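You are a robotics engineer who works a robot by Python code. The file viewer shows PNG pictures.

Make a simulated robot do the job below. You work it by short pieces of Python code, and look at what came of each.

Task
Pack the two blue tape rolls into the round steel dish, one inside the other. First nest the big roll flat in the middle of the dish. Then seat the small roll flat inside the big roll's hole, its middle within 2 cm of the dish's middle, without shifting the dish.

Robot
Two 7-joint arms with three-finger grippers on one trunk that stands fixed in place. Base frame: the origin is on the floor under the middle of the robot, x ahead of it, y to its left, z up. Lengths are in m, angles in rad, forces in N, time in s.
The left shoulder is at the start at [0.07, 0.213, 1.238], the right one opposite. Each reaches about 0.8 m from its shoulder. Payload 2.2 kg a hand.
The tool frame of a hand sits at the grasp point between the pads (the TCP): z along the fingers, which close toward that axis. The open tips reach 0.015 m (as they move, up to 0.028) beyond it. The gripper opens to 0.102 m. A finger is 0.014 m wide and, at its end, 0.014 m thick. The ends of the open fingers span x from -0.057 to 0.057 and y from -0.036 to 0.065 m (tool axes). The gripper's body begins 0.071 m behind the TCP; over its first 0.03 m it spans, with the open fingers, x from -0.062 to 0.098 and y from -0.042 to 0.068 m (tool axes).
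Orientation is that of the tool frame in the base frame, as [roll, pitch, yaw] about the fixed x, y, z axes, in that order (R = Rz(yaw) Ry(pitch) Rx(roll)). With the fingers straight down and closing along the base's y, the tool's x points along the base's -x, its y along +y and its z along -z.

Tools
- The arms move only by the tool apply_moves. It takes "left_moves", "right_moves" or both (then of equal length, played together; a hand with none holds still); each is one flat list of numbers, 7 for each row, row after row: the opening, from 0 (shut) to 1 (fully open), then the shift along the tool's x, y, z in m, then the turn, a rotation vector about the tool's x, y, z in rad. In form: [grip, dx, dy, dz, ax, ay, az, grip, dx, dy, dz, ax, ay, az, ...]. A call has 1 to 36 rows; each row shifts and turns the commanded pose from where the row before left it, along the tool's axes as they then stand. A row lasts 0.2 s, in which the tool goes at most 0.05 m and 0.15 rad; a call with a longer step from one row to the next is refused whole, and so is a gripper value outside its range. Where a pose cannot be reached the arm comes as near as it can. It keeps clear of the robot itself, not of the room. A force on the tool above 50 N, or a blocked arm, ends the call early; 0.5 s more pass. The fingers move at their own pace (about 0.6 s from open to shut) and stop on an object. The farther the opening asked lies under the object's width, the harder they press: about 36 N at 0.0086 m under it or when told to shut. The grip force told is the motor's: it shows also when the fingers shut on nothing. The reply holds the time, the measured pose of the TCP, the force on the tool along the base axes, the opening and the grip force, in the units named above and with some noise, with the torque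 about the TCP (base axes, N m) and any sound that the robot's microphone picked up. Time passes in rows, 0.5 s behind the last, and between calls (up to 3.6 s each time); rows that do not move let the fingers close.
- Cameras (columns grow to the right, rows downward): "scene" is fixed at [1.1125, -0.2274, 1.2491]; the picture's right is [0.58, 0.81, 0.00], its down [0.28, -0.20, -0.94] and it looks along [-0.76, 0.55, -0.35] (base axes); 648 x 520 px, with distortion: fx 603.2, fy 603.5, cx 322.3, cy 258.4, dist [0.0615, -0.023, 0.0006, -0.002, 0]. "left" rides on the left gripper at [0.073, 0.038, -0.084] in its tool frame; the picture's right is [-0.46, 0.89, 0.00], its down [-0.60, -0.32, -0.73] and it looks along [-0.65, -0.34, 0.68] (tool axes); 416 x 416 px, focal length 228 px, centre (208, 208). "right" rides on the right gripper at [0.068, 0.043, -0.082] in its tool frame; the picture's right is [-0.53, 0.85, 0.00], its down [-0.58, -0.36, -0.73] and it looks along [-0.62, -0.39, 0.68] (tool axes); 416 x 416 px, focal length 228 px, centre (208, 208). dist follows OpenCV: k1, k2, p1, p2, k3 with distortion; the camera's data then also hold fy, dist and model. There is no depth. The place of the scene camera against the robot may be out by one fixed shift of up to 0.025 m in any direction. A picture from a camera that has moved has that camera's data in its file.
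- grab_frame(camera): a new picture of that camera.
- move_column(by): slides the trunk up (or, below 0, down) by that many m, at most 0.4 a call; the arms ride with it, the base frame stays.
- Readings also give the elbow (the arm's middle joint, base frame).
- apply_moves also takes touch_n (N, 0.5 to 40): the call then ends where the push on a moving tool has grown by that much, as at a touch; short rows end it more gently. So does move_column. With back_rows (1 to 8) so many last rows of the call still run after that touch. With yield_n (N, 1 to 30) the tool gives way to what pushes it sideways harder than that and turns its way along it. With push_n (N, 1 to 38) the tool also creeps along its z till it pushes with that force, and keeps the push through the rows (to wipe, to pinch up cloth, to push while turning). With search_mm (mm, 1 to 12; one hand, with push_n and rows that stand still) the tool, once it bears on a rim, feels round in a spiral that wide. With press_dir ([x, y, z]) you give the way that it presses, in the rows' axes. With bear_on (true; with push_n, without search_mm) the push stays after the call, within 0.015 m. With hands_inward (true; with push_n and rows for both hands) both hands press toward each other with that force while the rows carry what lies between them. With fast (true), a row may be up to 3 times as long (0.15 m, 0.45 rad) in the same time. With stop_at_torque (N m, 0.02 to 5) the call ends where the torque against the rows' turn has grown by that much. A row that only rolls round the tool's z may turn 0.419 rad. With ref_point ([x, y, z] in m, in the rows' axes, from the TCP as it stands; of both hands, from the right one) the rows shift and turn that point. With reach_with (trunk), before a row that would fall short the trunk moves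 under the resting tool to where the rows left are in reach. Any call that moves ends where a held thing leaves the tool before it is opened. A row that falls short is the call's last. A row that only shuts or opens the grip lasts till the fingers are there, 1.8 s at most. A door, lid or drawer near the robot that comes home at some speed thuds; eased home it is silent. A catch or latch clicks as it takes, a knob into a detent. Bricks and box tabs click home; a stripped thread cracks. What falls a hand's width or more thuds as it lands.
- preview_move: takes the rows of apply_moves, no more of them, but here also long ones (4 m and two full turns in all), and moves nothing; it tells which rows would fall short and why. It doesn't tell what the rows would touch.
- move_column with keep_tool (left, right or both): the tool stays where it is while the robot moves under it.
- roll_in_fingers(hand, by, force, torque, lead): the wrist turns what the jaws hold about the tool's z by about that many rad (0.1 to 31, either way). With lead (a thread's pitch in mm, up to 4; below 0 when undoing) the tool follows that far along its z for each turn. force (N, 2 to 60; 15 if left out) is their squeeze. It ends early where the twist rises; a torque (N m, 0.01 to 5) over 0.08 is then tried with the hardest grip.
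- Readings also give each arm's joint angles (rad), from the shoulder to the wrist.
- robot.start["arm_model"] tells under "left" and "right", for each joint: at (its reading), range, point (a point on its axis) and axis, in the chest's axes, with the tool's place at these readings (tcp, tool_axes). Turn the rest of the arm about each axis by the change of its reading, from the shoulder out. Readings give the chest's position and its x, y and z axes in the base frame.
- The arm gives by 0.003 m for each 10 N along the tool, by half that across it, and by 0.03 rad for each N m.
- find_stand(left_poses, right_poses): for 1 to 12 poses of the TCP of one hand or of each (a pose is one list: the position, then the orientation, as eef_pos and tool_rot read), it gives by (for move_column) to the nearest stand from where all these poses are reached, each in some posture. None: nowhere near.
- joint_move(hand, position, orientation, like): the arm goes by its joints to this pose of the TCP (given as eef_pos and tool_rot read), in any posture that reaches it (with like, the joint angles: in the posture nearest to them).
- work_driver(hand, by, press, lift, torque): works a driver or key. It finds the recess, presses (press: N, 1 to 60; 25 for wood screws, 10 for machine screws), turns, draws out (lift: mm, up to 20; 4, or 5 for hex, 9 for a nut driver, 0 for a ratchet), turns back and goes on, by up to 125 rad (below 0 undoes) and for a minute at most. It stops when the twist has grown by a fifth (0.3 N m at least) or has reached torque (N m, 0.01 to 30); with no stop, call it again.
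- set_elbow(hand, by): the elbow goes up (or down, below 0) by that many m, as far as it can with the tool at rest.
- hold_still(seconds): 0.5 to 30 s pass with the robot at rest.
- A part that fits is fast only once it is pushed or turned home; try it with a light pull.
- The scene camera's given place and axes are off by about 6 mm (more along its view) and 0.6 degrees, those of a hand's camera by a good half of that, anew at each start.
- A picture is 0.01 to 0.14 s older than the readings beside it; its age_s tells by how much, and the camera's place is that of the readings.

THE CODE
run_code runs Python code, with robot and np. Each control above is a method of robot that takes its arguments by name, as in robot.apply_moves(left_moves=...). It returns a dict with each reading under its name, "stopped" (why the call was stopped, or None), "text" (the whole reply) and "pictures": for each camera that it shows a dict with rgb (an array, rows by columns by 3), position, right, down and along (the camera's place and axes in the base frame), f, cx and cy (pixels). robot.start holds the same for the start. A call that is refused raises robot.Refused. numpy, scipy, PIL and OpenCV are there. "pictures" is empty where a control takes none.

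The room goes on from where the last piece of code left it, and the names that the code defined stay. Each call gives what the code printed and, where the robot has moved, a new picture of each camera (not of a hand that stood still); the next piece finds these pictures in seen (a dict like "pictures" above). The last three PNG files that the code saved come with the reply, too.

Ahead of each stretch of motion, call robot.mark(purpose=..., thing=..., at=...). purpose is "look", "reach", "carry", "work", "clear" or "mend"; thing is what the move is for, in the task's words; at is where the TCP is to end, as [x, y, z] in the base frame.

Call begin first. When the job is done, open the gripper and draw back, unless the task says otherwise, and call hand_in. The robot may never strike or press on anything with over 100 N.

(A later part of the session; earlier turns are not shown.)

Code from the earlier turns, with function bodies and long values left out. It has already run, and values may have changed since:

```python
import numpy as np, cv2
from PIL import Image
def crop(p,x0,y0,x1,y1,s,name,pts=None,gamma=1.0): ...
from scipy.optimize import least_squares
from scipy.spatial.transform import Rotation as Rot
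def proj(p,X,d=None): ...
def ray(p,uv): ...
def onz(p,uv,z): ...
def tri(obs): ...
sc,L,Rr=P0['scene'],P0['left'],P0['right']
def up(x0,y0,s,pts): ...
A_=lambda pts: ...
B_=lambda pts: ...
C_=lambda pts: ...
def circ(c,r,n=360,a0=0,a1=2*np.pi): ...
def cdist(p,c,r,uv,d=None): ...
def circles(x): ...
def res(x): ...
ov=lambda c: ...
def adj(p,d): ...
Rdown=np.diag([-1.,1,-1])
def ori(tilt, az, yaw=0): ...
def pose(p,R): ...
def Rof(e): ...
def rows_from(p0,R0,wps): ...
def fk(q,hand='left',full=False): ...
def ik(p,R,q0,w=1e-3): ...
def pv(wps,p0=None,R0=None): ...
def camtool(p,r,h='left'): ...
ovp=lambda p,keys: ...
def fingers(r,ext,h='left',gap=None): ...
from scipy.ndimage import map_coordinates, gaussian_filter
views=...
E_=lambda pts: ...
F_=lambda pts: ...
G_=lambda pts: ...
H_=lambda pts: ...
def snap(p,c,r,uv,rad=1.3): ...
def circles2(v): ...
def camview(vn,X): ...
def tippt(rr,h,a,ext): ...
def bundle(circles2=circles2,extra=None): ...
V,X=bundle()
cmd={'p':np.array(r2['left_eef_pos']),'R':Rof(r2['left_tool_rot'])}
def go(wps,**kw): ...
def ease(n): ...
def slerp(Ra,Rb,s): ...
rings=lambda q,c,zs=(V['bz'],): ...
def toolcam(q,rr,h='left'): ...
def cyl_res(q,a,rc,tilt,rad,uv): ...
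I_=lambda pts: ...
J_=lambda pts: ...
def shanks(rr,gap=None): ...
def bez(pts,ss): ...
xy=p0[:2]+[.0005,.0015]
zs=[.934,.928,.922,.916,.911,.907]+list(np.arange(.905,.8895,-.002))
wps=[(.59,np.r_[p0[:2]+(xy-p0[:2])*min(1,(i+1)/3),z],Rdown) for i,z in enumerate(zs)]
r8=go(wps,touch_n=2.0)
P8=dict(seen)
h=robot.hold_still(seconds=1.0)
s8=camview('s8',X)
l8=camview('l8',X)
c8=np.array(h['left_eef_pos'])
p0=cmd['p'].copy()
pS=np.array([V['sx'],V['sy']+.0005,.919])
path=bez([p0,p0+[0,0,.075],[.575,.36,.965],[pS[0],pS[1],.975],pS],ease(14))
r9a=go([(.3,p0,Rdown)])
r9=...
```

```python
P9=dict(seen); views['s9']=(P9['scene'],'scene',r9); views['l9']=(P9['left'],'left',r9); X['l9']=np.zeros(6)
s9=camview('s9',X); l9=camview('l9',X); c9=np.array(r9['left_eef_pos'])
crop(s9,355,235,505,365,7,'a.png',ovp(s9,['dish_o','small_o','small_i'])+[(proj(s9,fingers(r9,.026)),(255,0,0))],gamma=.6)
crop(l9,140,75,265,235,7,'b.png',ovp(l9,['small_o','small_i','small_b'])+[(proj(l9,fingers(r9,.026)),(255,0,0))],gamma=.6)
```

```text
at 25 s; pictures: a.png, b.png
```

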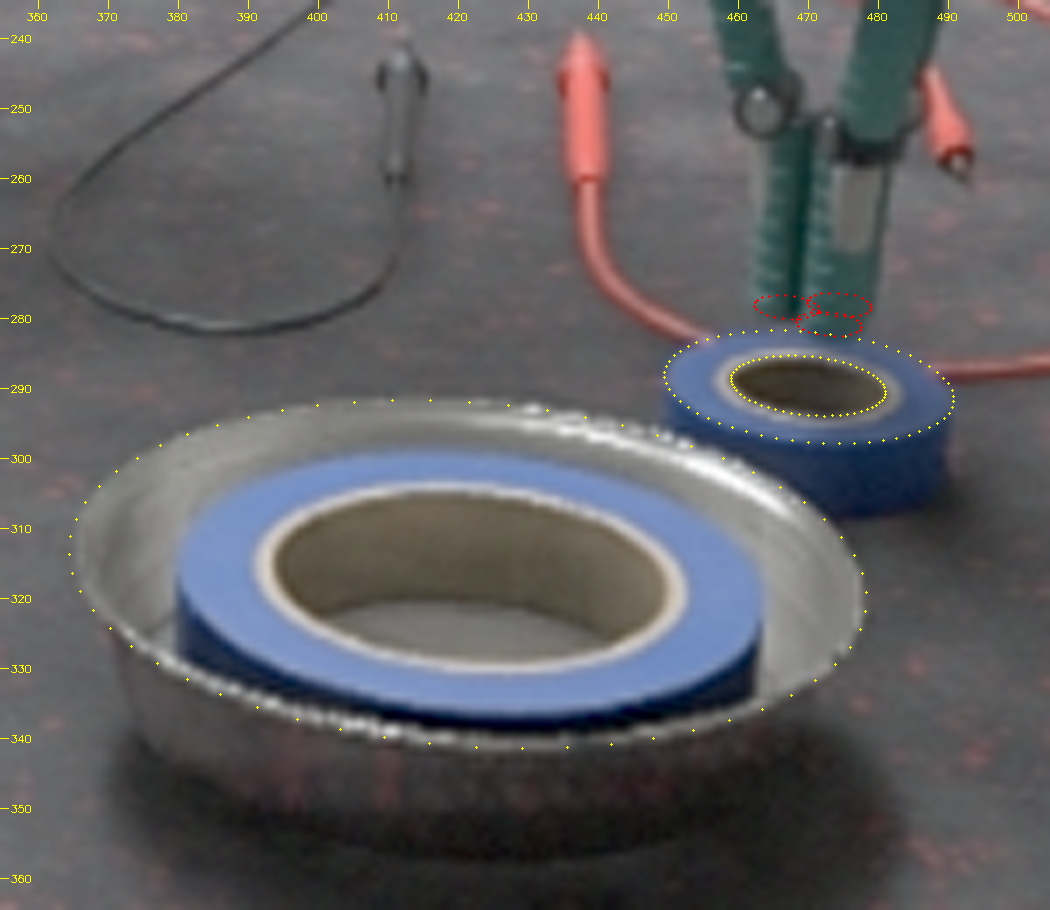

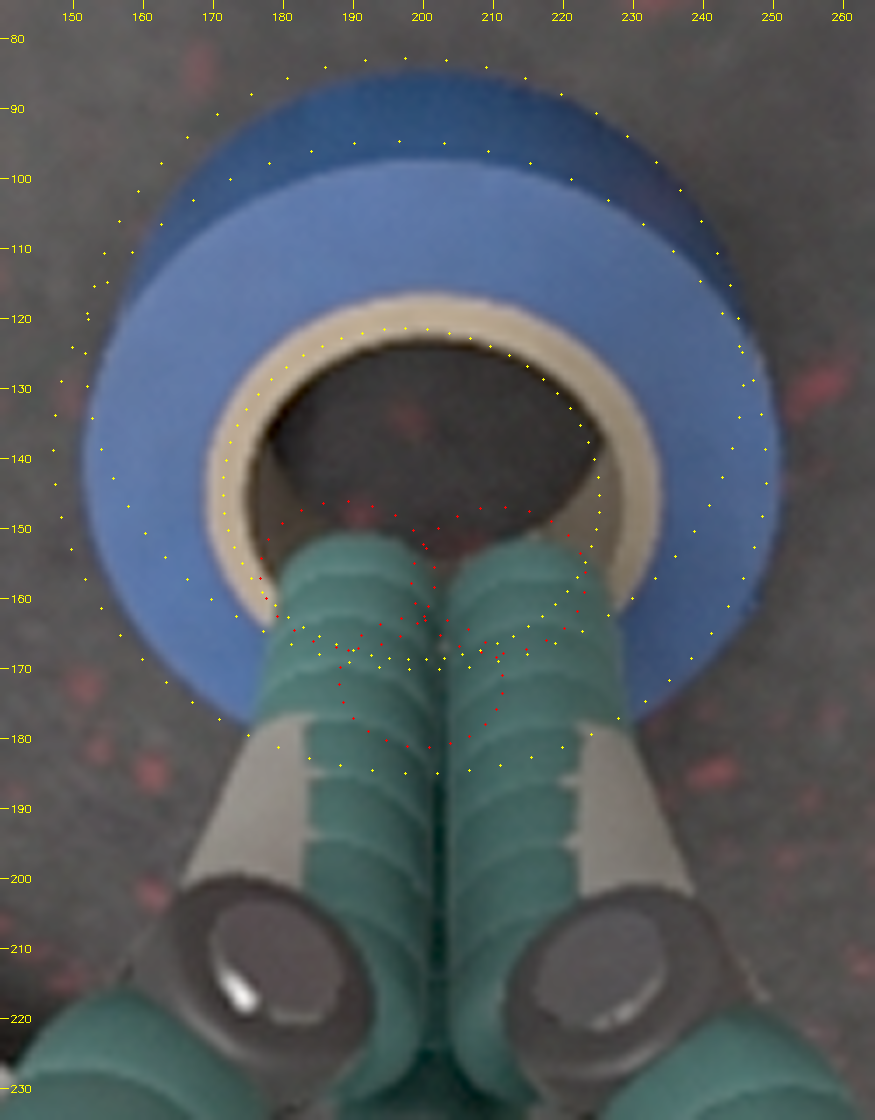

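```python
lv=[k for k in views if views[k][1]=='left']
tcs=[toolcam(adj(views[k][0],np.r_[Rof(views[k][2]['left_tool_rot'])@X['left'][:3],Rof(views[k][2]['left_tool_rot'])@X['left'][3:]]),views[k][2]) for k in lv]
for k,t in zip(lv,tcs): print(k,t['position'].round(4))
TC=dict(f=228.,cx=208.,cy=208.,position=np.mean([t['position'] for t in tcs],0))
Rm=Rot.from_matrix([np.array([t['right'],t['down'],t['along']]) for t in tcs]).mean().as_matrix(); TC['right'],TC['down'],TC['along']=Rm
print(TC['position'])
K_=lambda pts: up(140,75,7,pts)
so={'o':K_([[82,465],[115,320],[230,205],[425,157],[620,205],[740,320],[783,470],[755,605],[680,692],[105,585],[180,680]]),
    'c':K_([[205,485],[235,385],[320,315],[430,291],[545,315],[630,385],[662,490],[645,575],[228,572]]),
    'i':K_([[247,495],[272,415],[340,358],[432,338],[525,358],[595,415],[623,495],[615,555],[258,555]]),
    'b':K_([[185,190],[290,103],[430,70],[570,103],[675,190]]),
    'ib':K_([[285,470],[330,515],[545,520],[590,470]])}
q=dict(TC,rgb=P9['left']['rgb'])
def cs(x): return {'o':([x[0],x[1],x[2]],x[3]),'c':([x[0],x[1],x[2]],x[4]),'i':([x[0],x[1],x[2]],x[5]),'b':([x[0],x[1],x[2]+x[6]],x[3]),'ib':([x[0],x[1],x[2]+x[6]],x[5])}
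x0=np.array([0,0,.043,.0316,.021,.017,.0174])
for it in range(2):
    ff=least_squares(lambda x:np.r_[np.concatenate([cdist(q,*cs(x)[k],uv) for k,uv in so.items()])/.4,(x[2]+x[6]-(.9205-.860))/.0012,(x[3]-.0314)/.0004],x0,x_scale=.01); x0=ff.x
    print(x0.round(4),np.sqrt(np.mean(ff.fun**2)).round(2),(np.sqrt(np.diag(np.linalg.inv(ff.jac.T@ff.jac)))*1000).round(2))
    so={k:snap(q,*cs(x0)[k],uv,1.) for k,uv in so.items()}
xs=x0
def ftool(rc,z,rad=.007): return np.vstack([circ([rc*np.cos(a),rc*np.sin(a),z],rad,24) for a in np.radians([90,210,330])])
crop(q,140,75,265,235,7,'b.png',[(proj(q,circ(*v,60)),(255,255,0)) for v in cs(xs).values()]+[(proj(q,ftool(.0081,z)),(255,0,0)) for z in (.024,.01,-.005)],gamma=.6)
print('offset base',Rof(r9['left_tool_rot'])@np.r_[xs[:2],xs[2]])
```

```text
l0 [ 0.0716  0.0395 -0.0823]
lM [ 0.07    0.0385 -0.0818]
l2 [ 0.0698  0.0393 -0.0823]
l3 [ 0.0689  0.0386 -0.0818]
l4 [ 0.0684  0.0395 -0.0834]
l7 [ 0.0704  0.0398 -0.0838]
l8 [ 0.0693  0.0391 -0.0837]
l9 [ 0.0673  0.0399 -0.0822]
[ 0.0694762   0.03928715 -0.08263156]
[ 0.0004 -0.0008  0.0431  0.0312  0.0207  0.0168  0.0178] 1.3 [0.49 0.29 0.91 0.23 0.17 0.14 0.35]
[ 0.0005 -0.0008  0.0428  0.031   0.0205  0.0169  0.0183] 1.17 [0.49 0.29 0.91 0.23 0.17 0.14 0.35]
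offset base [-0.00042467 -0.00076101 -0.04284957]
at 25 s; pictures: b.png
```

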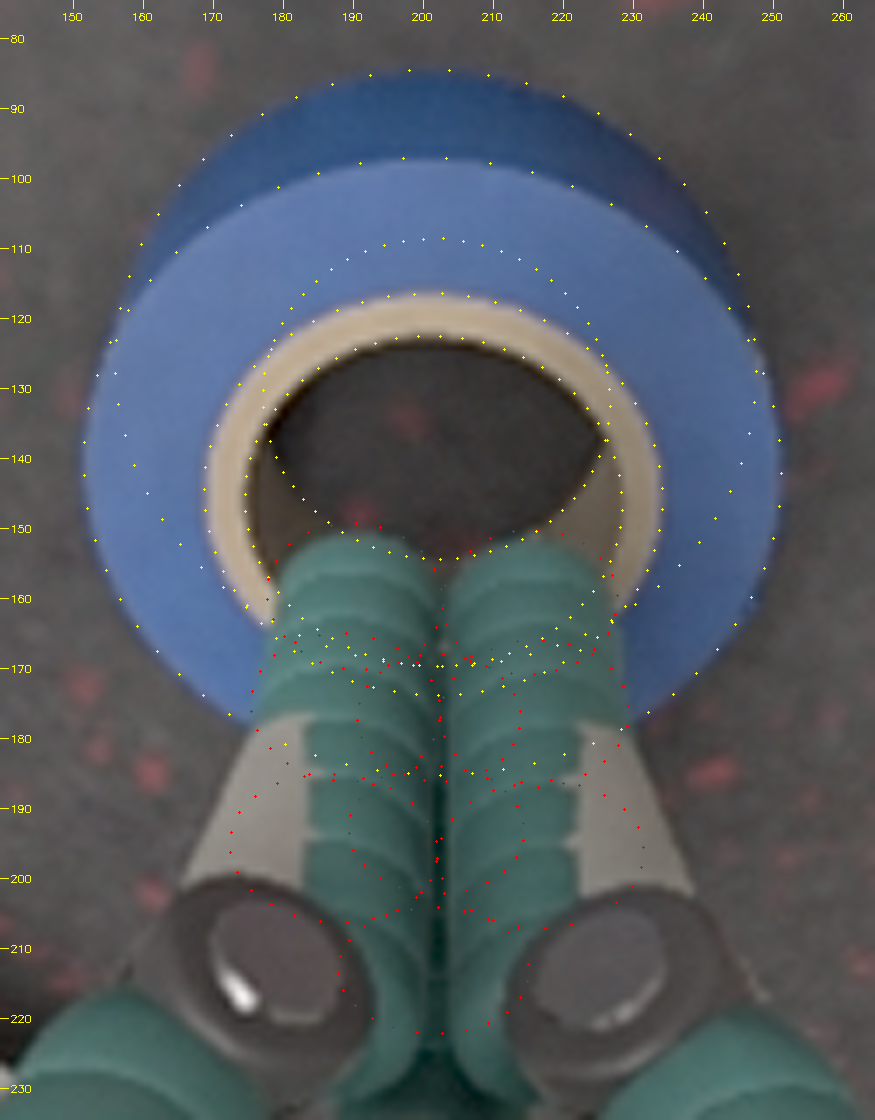

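```python
cmd['p']=np.array([.5372,.4740,.9208]); p0=cmd['p'].copy(); pG=p0+[-.0004,-.0008,-.0312]
ss=[.1,.26,.42,.56,.7,.84,.94,1]
robot.mark(purpose="reach",thing="small blue tape roll",at=[float(a) for a in pG])
r10=go([(0,p0+(pG-p0)*np.array([min(1,3*s),min(1,3*s),s]),Rdown) for s in ss],touch_n=3.0)
if r10['stopped'] is None:
    l10=robot.grab_frame(camera='left')['pictures']['left']
    r11=go([(.165,pG,Rdown)]*2)
    l11=robot.grab_frame(camera='left')['pictures']['left']; s11=robot.grab_frame(camera='scene')['pictures']['scene']
    crop(l10,125,85,285,245,6,'a.png',gamma=.6); crop(l11,125,85,285,245,6,'b.png',gamma=.6); crop(s11,430,235,510,320,9,'c.png',gamma=.6)
```

```text
time: 26.7
left_eef_pos: [0.5374, 0.472, 0.8888]
left_tool_rot: [3.141, 0.001, -3.139]
left_force: [-0.6, 0.0, -0.3]
left_moment: [-0.01, 0.0, 0.0]
left_finger_gap: 0.0
left_gripper_force: 36.4
left_joint angles: [1.281, 0.955, -1.04, 1.021, 1.272, -1.726, 0.002]
left_elbow: [0.261, 0.4455, 1.0687]
left joints allow a turn about the tool's z of: [2.967, -2.967]
chest position: [-0.0007, -0.0007, 1.1096]
stopped: None  aim [0.5368 0.4732 0.8896]
time: 27.5
left_eef_pos: [0.5371, 0.4717, 0.8893]
left_tool_rot: [3.141, 0.003, -3.139]
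left_force: [-0.3, 0.2, 1.3]
left_mean force: [-0.37, 0.39, 1.15]
left_moment: [-0.01, -0.04, 0.02]
left_finger_gap: 0.0145
left_gripper_force: 0.1
left_joint angles: [1.281, 0.955, -1.04, 1.023, 1.272, -1.726, 0.002]
left_elbow: [0.2596, 0.4462, 1.0679]
left joints allow a turn about the tool's z of: [2.967, -2.967]
chest position: [-0.0011, -0.0007, 1.1096]
stopped: None  aim [0.5368 0.4732 0.8896]
at 28 s; pictures: scene, left, a.png, b.png, c.png
```

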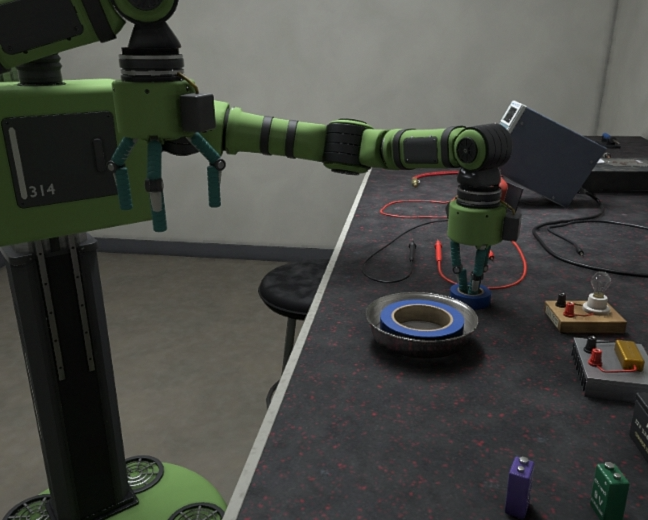

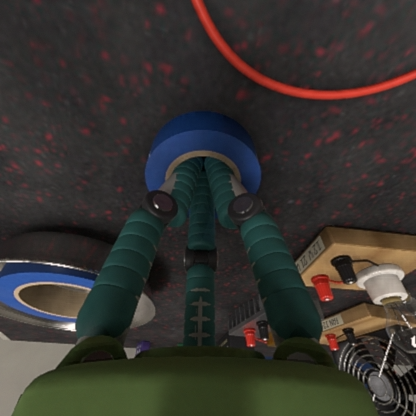

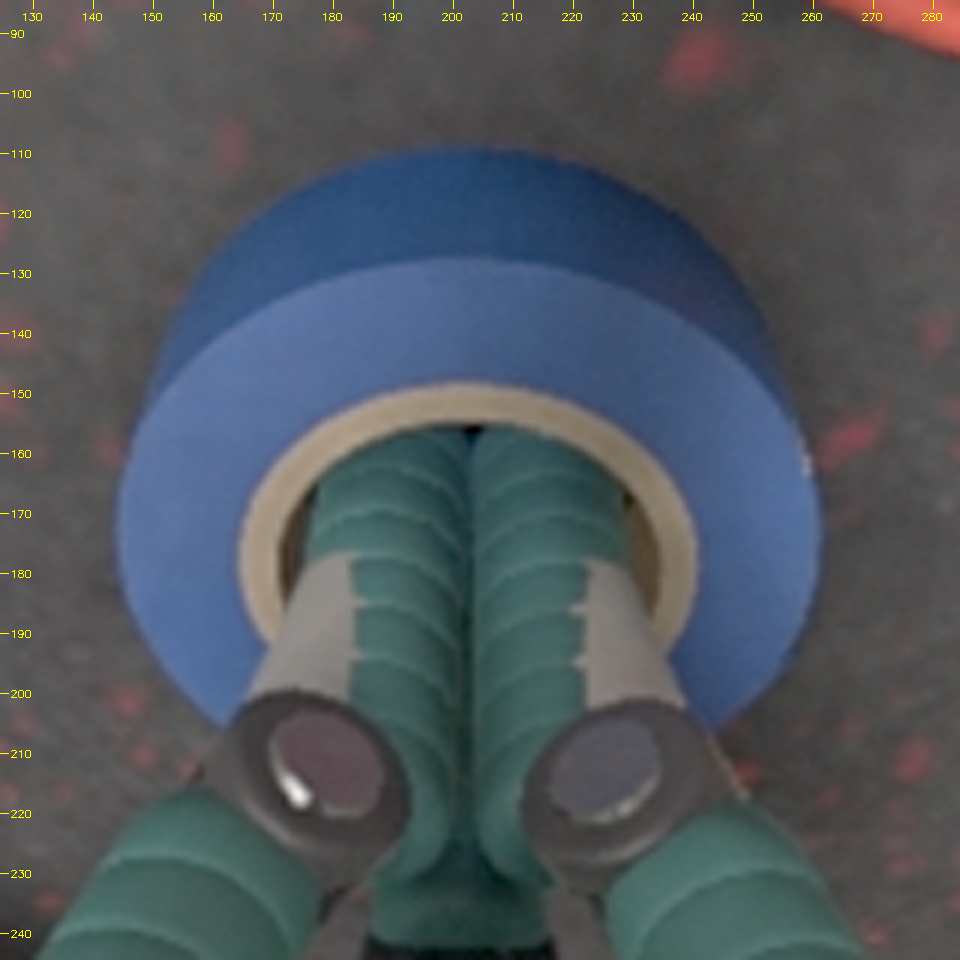

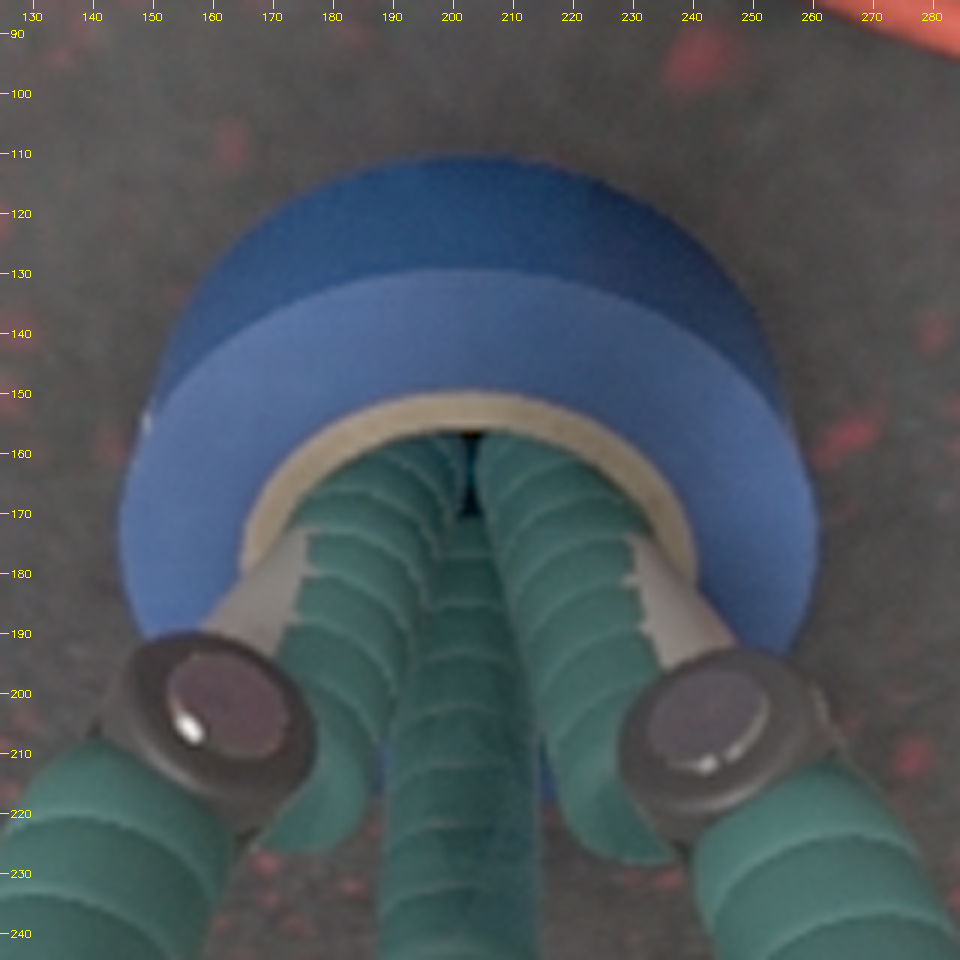

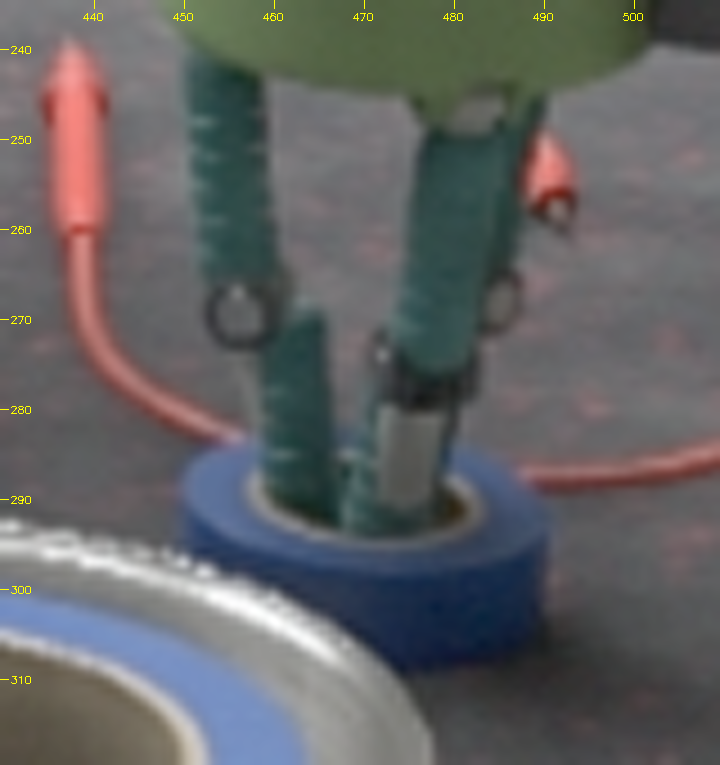

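```python
cmd['p']=np.array([.5371,.4723,.8892]); p0=cmd['p'].copy(); pE=np.array([.5884,.3143,.938])
path=bez([p0,p0+[0,0,.075],[.548,.44,.962],[pE[0]-.005,pE[1]+.015,.965],pE],ease(15))
for p in path: print(p.round(3),'edge gap',round(np.hypot(p[0]-.5885,p[1]-.3145)-.107,3),'bottom over rim',round(p[2]-.031-V['dz'],3))
assert all(np.hypot(p[0]-.5885,p[1]-.3145)-.107>.015 or p[2]-.031-V['dz']>.006 for p in path)
robot.mark(purpose="carry",thing="small blue tape roll",at=[float(a) for a in pE])
r12=go([(.165,p,Rdown) for p in path])
```

```text
[0.537 0.472 0.892] edge gap 0.059 bottom over rim -0.039
[0.537 0.472 0.9  ] edge gap 0.059 bottom over rim -0.032
[0.538 0.471 0.911] edge gap 0.057 bottom over rim -0.02
[0.539 0.467 0.926] edge gap 0.053 bottom over rim -0.005
[0.542 0.457 0.941] edge gap 0.043 bottom over rim 0.009
[0.547 0.441 0.951] edge gap 0.026 bottom over rim 0.02
[0.554 0.422 0.956] edge gap 0.006 bottom over rim 0.025
[0.56  0.402 0.958] edge gap -0.015 bottom over rim 0.027
[0.567 0.382 0.958] edge gap -0.036 bottom over rim 0.027
[0.573 0.363 0.957] edge gap -0.056 bottom over rim 0.025
[0.578 0.346 0.954] edge gap -0.074 bottom over rim 0.022
[0.583 0.332 0.95 ] edge gap -0.089 bottom over rim 0.018
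[0.586 0.322 0.945] edge gap -0.1 bottom over rim 0.014
[0.588 0.316 0.94 ] edge gap -0.106 bottom over rim 0.009
[0.588 0.314 0.938] edge gap -0.107 bottom over rim 0.007
time: 30.9
left_eef_pos: [0.5889, 0.313, 0.938]
left_tool_rot: [3.141, 0.001, -3.139]
left_force: [-0.5, -0.1, -1.1]
left_moment: [-0.01, 0.0, 0.01]
left_finger_gap: 0.0145
left_gripper_force: 0.0
left_joint angles: [1.379, 0.641, -1.025, 1.063, 1.213, -1.862, 0.328]
left_elbow: [0.327, 0.3718, 1.0827]
left joints allow a turn about the tool's z of: [3.316, -2.618]
chest position: [-0.001, 0.0002, 1.115]
stopped: None  aim [0.5884 0.3143 0.938 ]
at 31 s; pictures: scene, left
```

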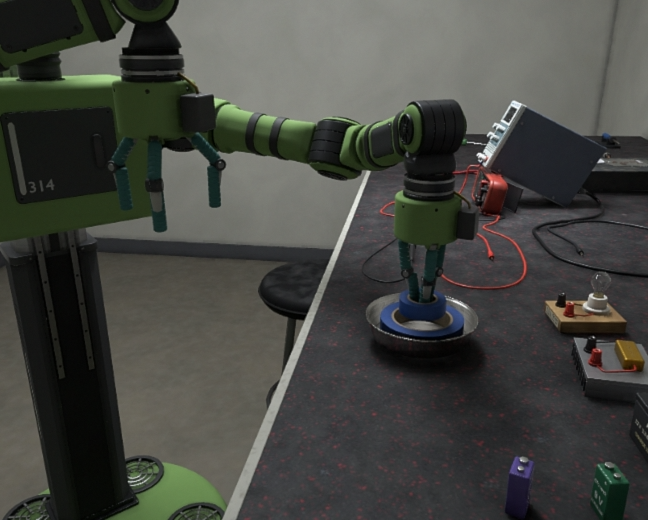

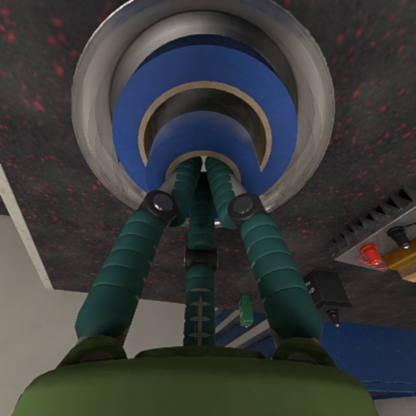

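```python
P12=dict(seen); q=dict(TC,rgb=P12['left']['rgb'])
def autofit(q,c,radii,arcs,zsig=.0008,rad=2.5):
    c=np.array(c,float); z0=c[2]
    for it,rd in enumerate((rad,1.5,1.)):
        U=[snap(q,c,r,proj(q,circ(c,r,16,*np.radians(a))),rd) for r,a in zip(radii,arcs)]
        ff=least_squares(lambda x:np.r_[np.concatenate([cdist(q,x,r,uv) for r,uv in zip(radii,U)])/.5,(x[2]-z0)/zsig],c,x_scale=.01,loss='soft_l1'); c=ff.x
    return c,np.sqrt(np.mean(ff.fun**2))
cb,e1=autofit(q,[0,.001,.0395],[V['bro'],V['brc']],[(-75,130),(-50,105)])
cs_,e2=autofit(q,[0,0,.0118],[.031,.0205],[(-55,110),(-15,70)])
print('big (tool)',cb.round(4),e1,' small (tool)',cs_.round(4),e2)
off=Rdown@(cb-cs_); print('offset base',off.round(4))
crop(q,60,0,350,260,4,'b.png',[(proj(q,circ(cb,r,60)),(255,255,0)) for r in (V['bro'],V['bri'])]+[(proj(q,circ(cs_,r,40)),(255,0,0)) for r in (.031,.0168)],gamma=.6)
crop(P12['scene'],355,260,500,370,7,'a.png',gamma=.6)
```

```text
big (tool) [-0.0005  0.0007  0.0407] 0.5803697432497776  small (tool) [ 0.0001 -0.0002  0.0119] 0.4755734914087549
offset base [ 0.0006  0.0009 -0.0287]
at 31 s; pictures: b.png, a.png
```

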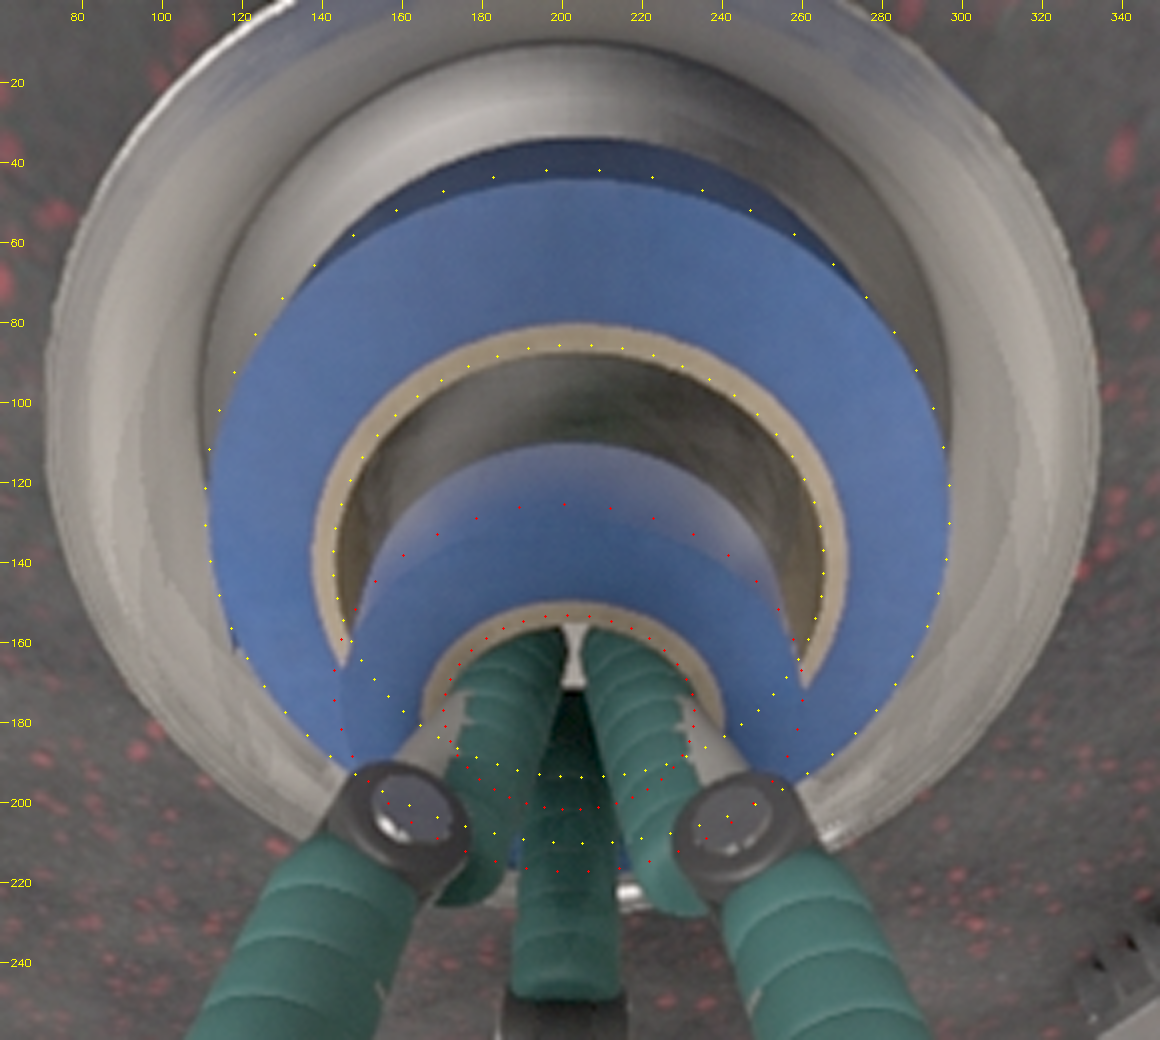

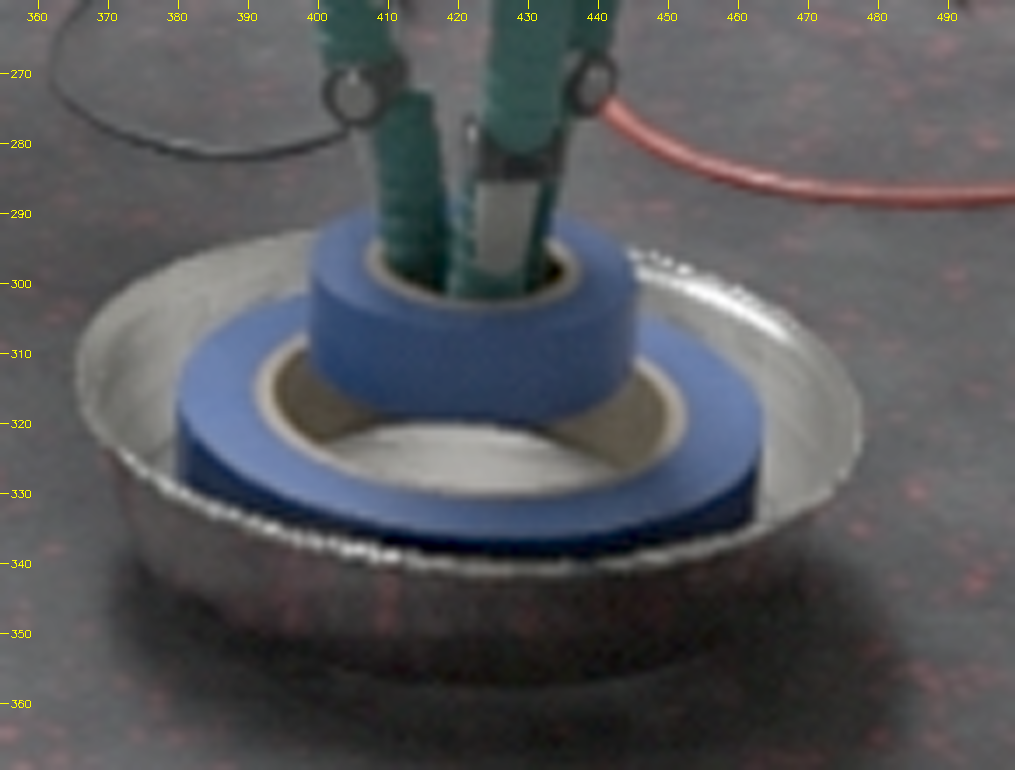

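```python
p0=cmd['p'].copy(); xy=p0[:2]+[.0003,.0008]
zs=[.934,.928,.922,.917,.913,.910]+list(np.arange(.908,.8955,-.002))
wps=[(.165,np.r_[p0[:2]+(xy-p0[:2])*min(1,(i+1)/2),z],Rdown) for i,z in enumerate(zs)]
robot.mark(purpose="carry",thing="small blue tape roll",at=[float(xy[0]),float(xy[1]),.904])
r13=go(wps,touch_n=2.0)
l13=robot.grab_frame(camera='left')['pictures']['left']; s13=robot.grab_frame(camera='scene')['pictures']['scene']
crop(l13,60,20,350,280,4,'b.png',gamma=.6); crop(s13,355,260,500,370,7,'a.png',gamma=.6)
```

```text
time: 33.8
left_eef_pos: [0.5892, 0.3151, 0.9044]
left_tool_rot: [3.141, 0.003, -3.139]
left_force: [0.1, -0.7, -0.7]
left_moment: [0.0, -0.04, -0.01]
left_finger_gap: 0.0145
left_gripper_force: 0.0
left_joint angles: [1.311, 0.648, -1.025, 1.072, 1.194, -1.798, 0.325]
left_elbow: [0.3219, 0.3722, 1.0662]
left joints allow a turn about the tool's z of: [3.316, -2.793]
chest position: [-0.0011, 0.0002, 1.115]
stopped in row 12 (left hand): the force on the tool changed by as much as was asked; the commanded pose now lies on the row's line, as far along as the tool got
stopped: stopped in row 12 (left hand): the force on the tool changed by as much as was asked; the commanded pose now lies on the row's line, as far along as the tool got  aim [0.5887 0.3151 0.896 ]
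at 34 s; pictures: scene, left, b.png, a.png
```

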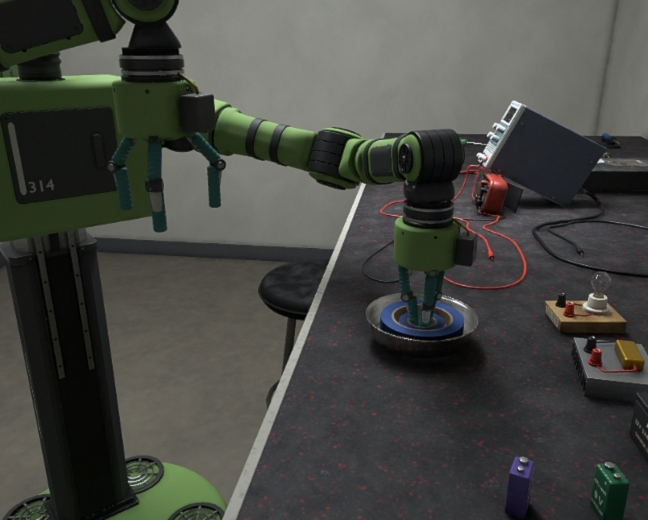

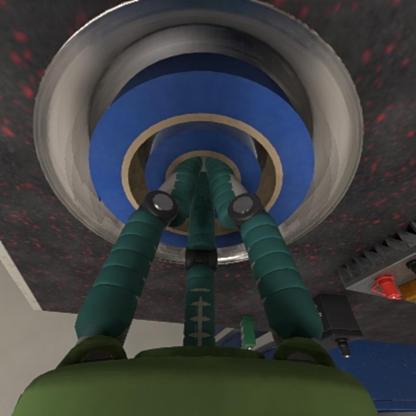

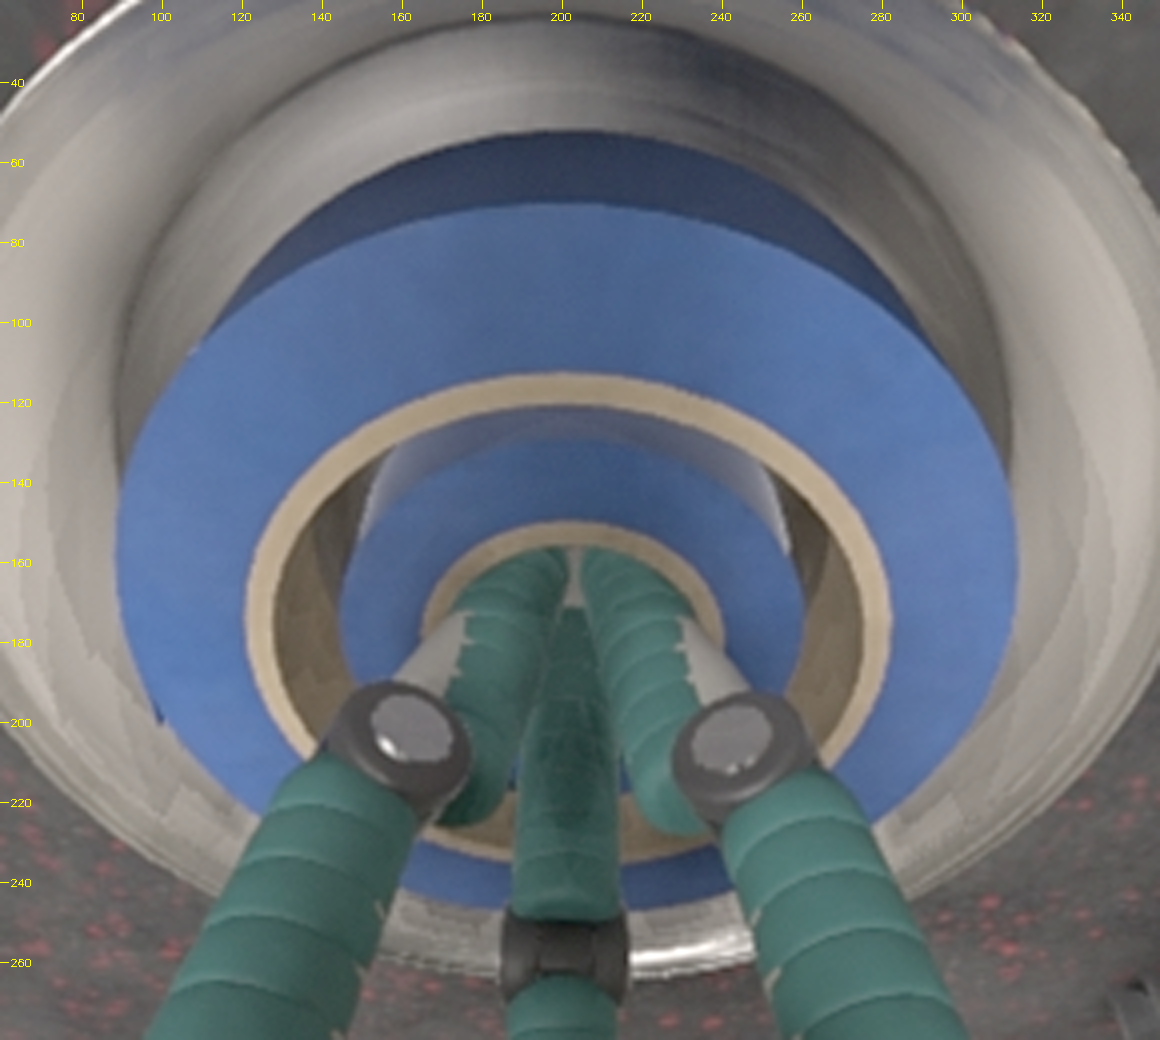

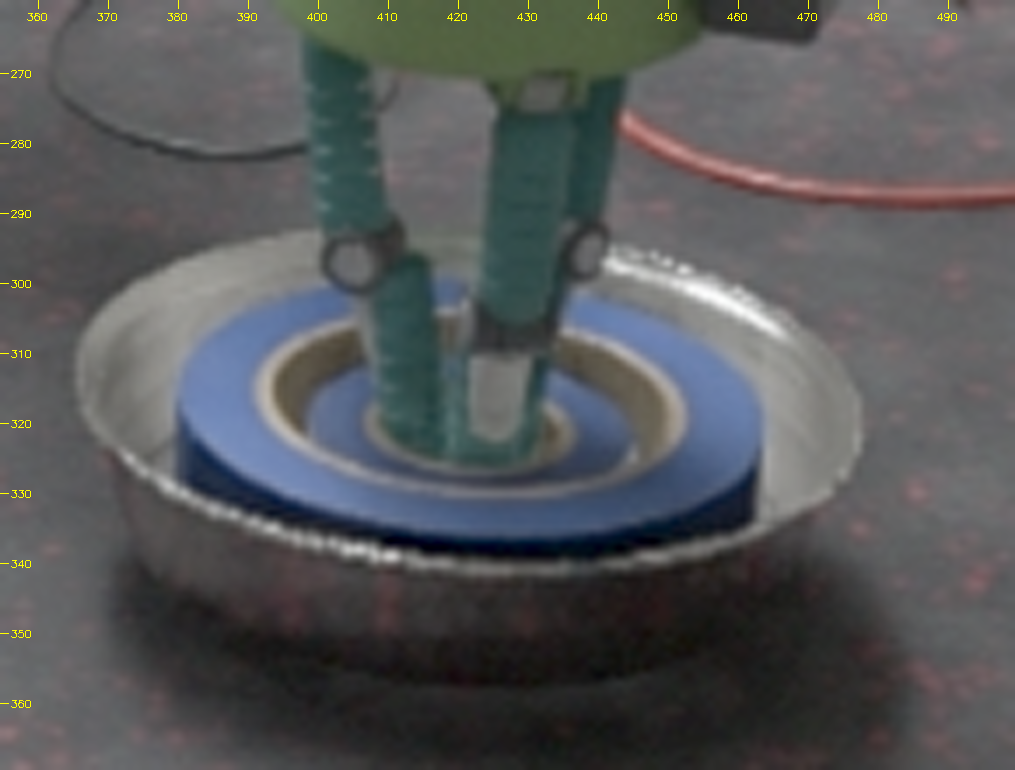

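```python
cmd['p']=np.array([.5890,.3151,.9044]); p0=cmd['p'].copy(); pF=np.array([.525,.335,1.0])
robot.mark(purpose="clear",thing="small blue tape roll",at=[float(a) for a in pF])
r14=go([(0,p0,Rdown)])
if r14['stopped'] is None and r14['left_finger_gap']<.003:
    up_=[p0+[0,0,z] for z in (.004,.012,.023,.036)]
    rest=bez([up_[-1],up_[-1]+[0,0,.045],pF],[.16,.34,.52,.69,.84,.95,1])
    r15=go([(0,p,Rdown) for p in up_]+[(0 if i<1 else 1,p,Rdown) for i,p in enumerate(rest)])
```

```text
time: 34.3
left_eef_pos: [0.5892, 0.315, 0.9043]
left_tool_rot: [3.141, 0.003, -3.139]
left_force: [0.1, 0.5, 0.1]
left_mean force: [0.08, 0.13, 0.12]
left_moment: [0.0, -0.01, -0.04]
left_finger_gap: 0.0
left_gripper_force: 26.9
left_joint angles: [1.309, 0.648, -1.025, 1.072, 1.194, -1.798, 0.325]
left_elbow: [0.3219, 0.3722, 1.0662]
left joints allow a turn about the tool's z of: [3.316, -2.793]
chest position: [-0.0011, 0.0002, 1.115]
stopped: None  aim [0.589  0.3151 0.9044]
time: 37.0
left_eef_pos: [0.5245, 0.3339, 0.9987]
left_tool_rot: [3.141, -0.001, -3.139]
left_force: [1.0, 0.3, 0.6]
left_moment: [0.0, -0.01, 0.01]
left_finger_gap: 0.0999
left_gripper_force: 0.0
left_joint angles: [1.585, 0.911, -1.283, 1.407, 1.527, -1.869, 0.492]
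left_elbow: [0.2744, 0.4346, 1.1286]
left joints allow a turn about the tool's z of: [3.491, -2.443]
chest position: [-0.001, -0.0012, 1.1215]
stopped: None  aim [0.525 0.335 1.   ]
at 37 s; pictures: scene, left
```

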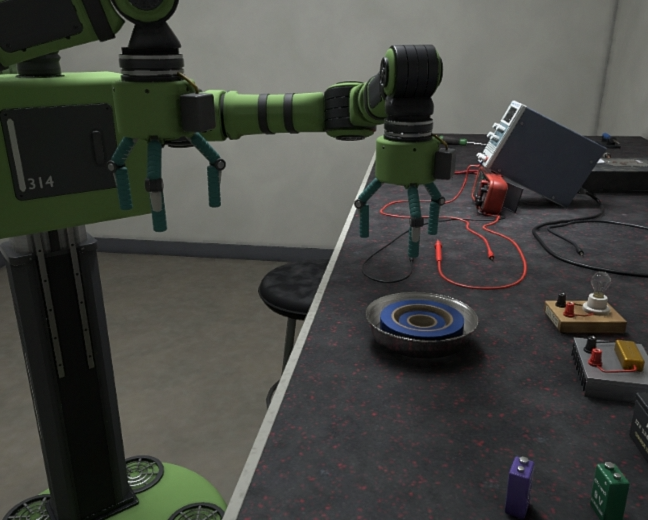

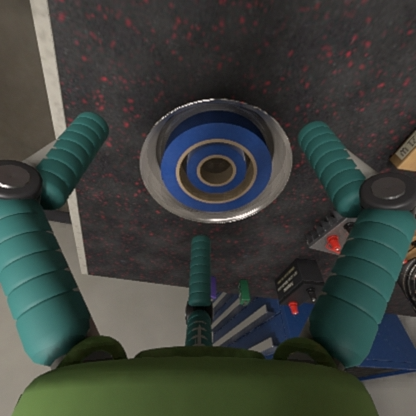

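```python
PF=dict(seen); q=dict(TC,rgb=PF['left']['rgb']); cT=np.array(r15['left_eef_pos']); RT=Rof(r15['left_tool_rot'])
tt=lambda w:RT.T@(np.array(w)-cT); out={}
for n,w,radii in [('dish',[.5887,.3147,.900],[.0752]*2),('big',[.5887,.3147,.898],[V['bro'],V['brc']]),('small',[.5887,.3147,.892],[.0205,.031])]:
    c,e=autofit(q,tt(w),radii,[(0,337),(11,348)],rad=2.); out[n]=(c,radii); print(n,(RT@c+cT).round(4),round(e,2))
for n in('big','small'): print(n,'off dish middle, mm',round(1000*np.linalg.norm((out[n][0]-out['dish'][0])[:2]),1))
crop(q,130,85,305,235,6,'b.png',[(proj(q,circ(c,r,40)),(255,255,0)) for c,rs in out.values() for r in rs],gamma=.7)
sF=adj(PF['scene'],X['scene']); crop(sF,355,270,500,370,7,'a.png',ovp(sF,['dish_o']),gamma=.7)
for nm,p in(('start',sc),('end',PF['scene'])):
    print(nm,autofit(adj(p,X['scene']),[V['dx'],V['dy'],V['dz']],[V['dr']-.0005]*2,[(0,337),(11,348)],zsig=.0001,rad=1.5)[0].round(4))
d=np.abs(gaussian_filter(PF['scene']['rgb'].astype(float),(1,1,0))-gaussian_filter(sc['rgb'].astype(float),(1,1,0))).max(2)
Image.fromarray(np.clip(d*4,0,255).astype(np.uint8)).save('c.png')
```

```text
dish [0.5882 0.313  0.9007] 0.68
big [0.5892 0.3131 0.8989] 0.34
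small [0.5898 0.3132 0.8922] 0.32
big off dish middle, mm 1.1
small off dish middle, mm 1.6
start [0.588  0.3136 0.9004]
end [0.5881 0.3137 0.9004]
at 37 s; pictures: b.png, a.png, c.png
```

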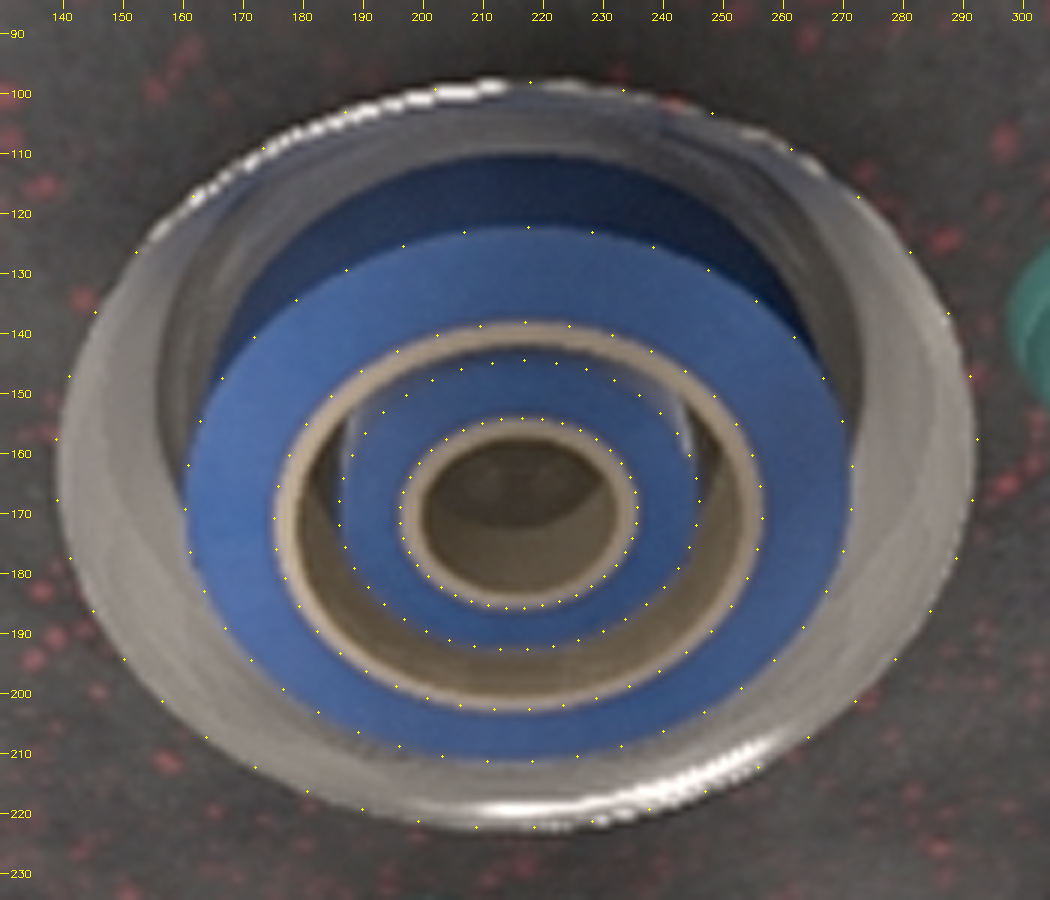

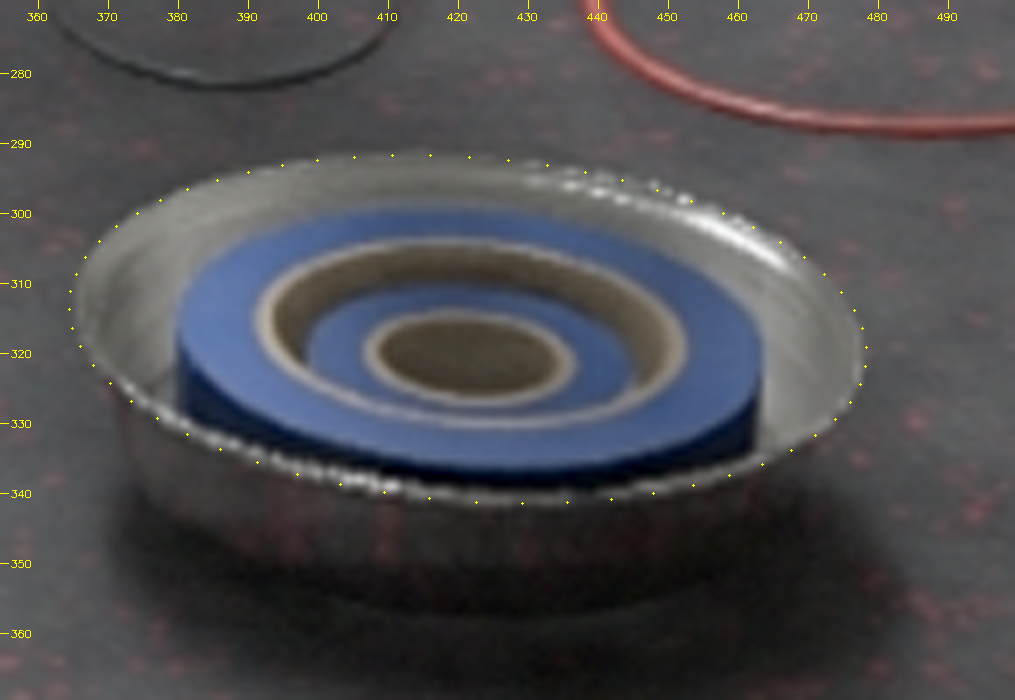

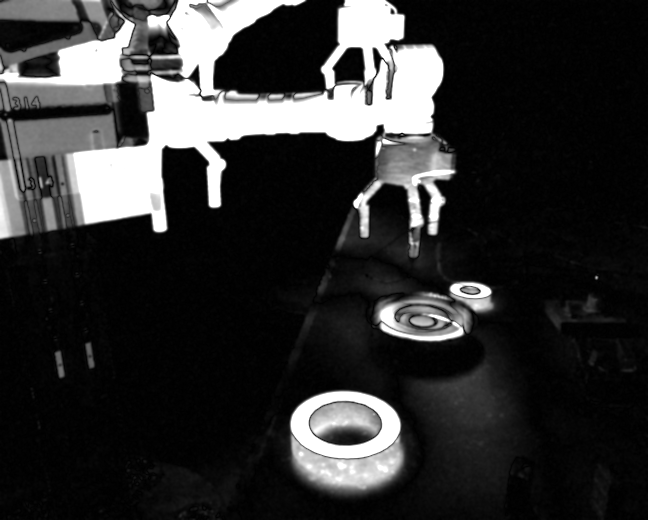

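Request:
hand_in()

```text
Handed in.
```

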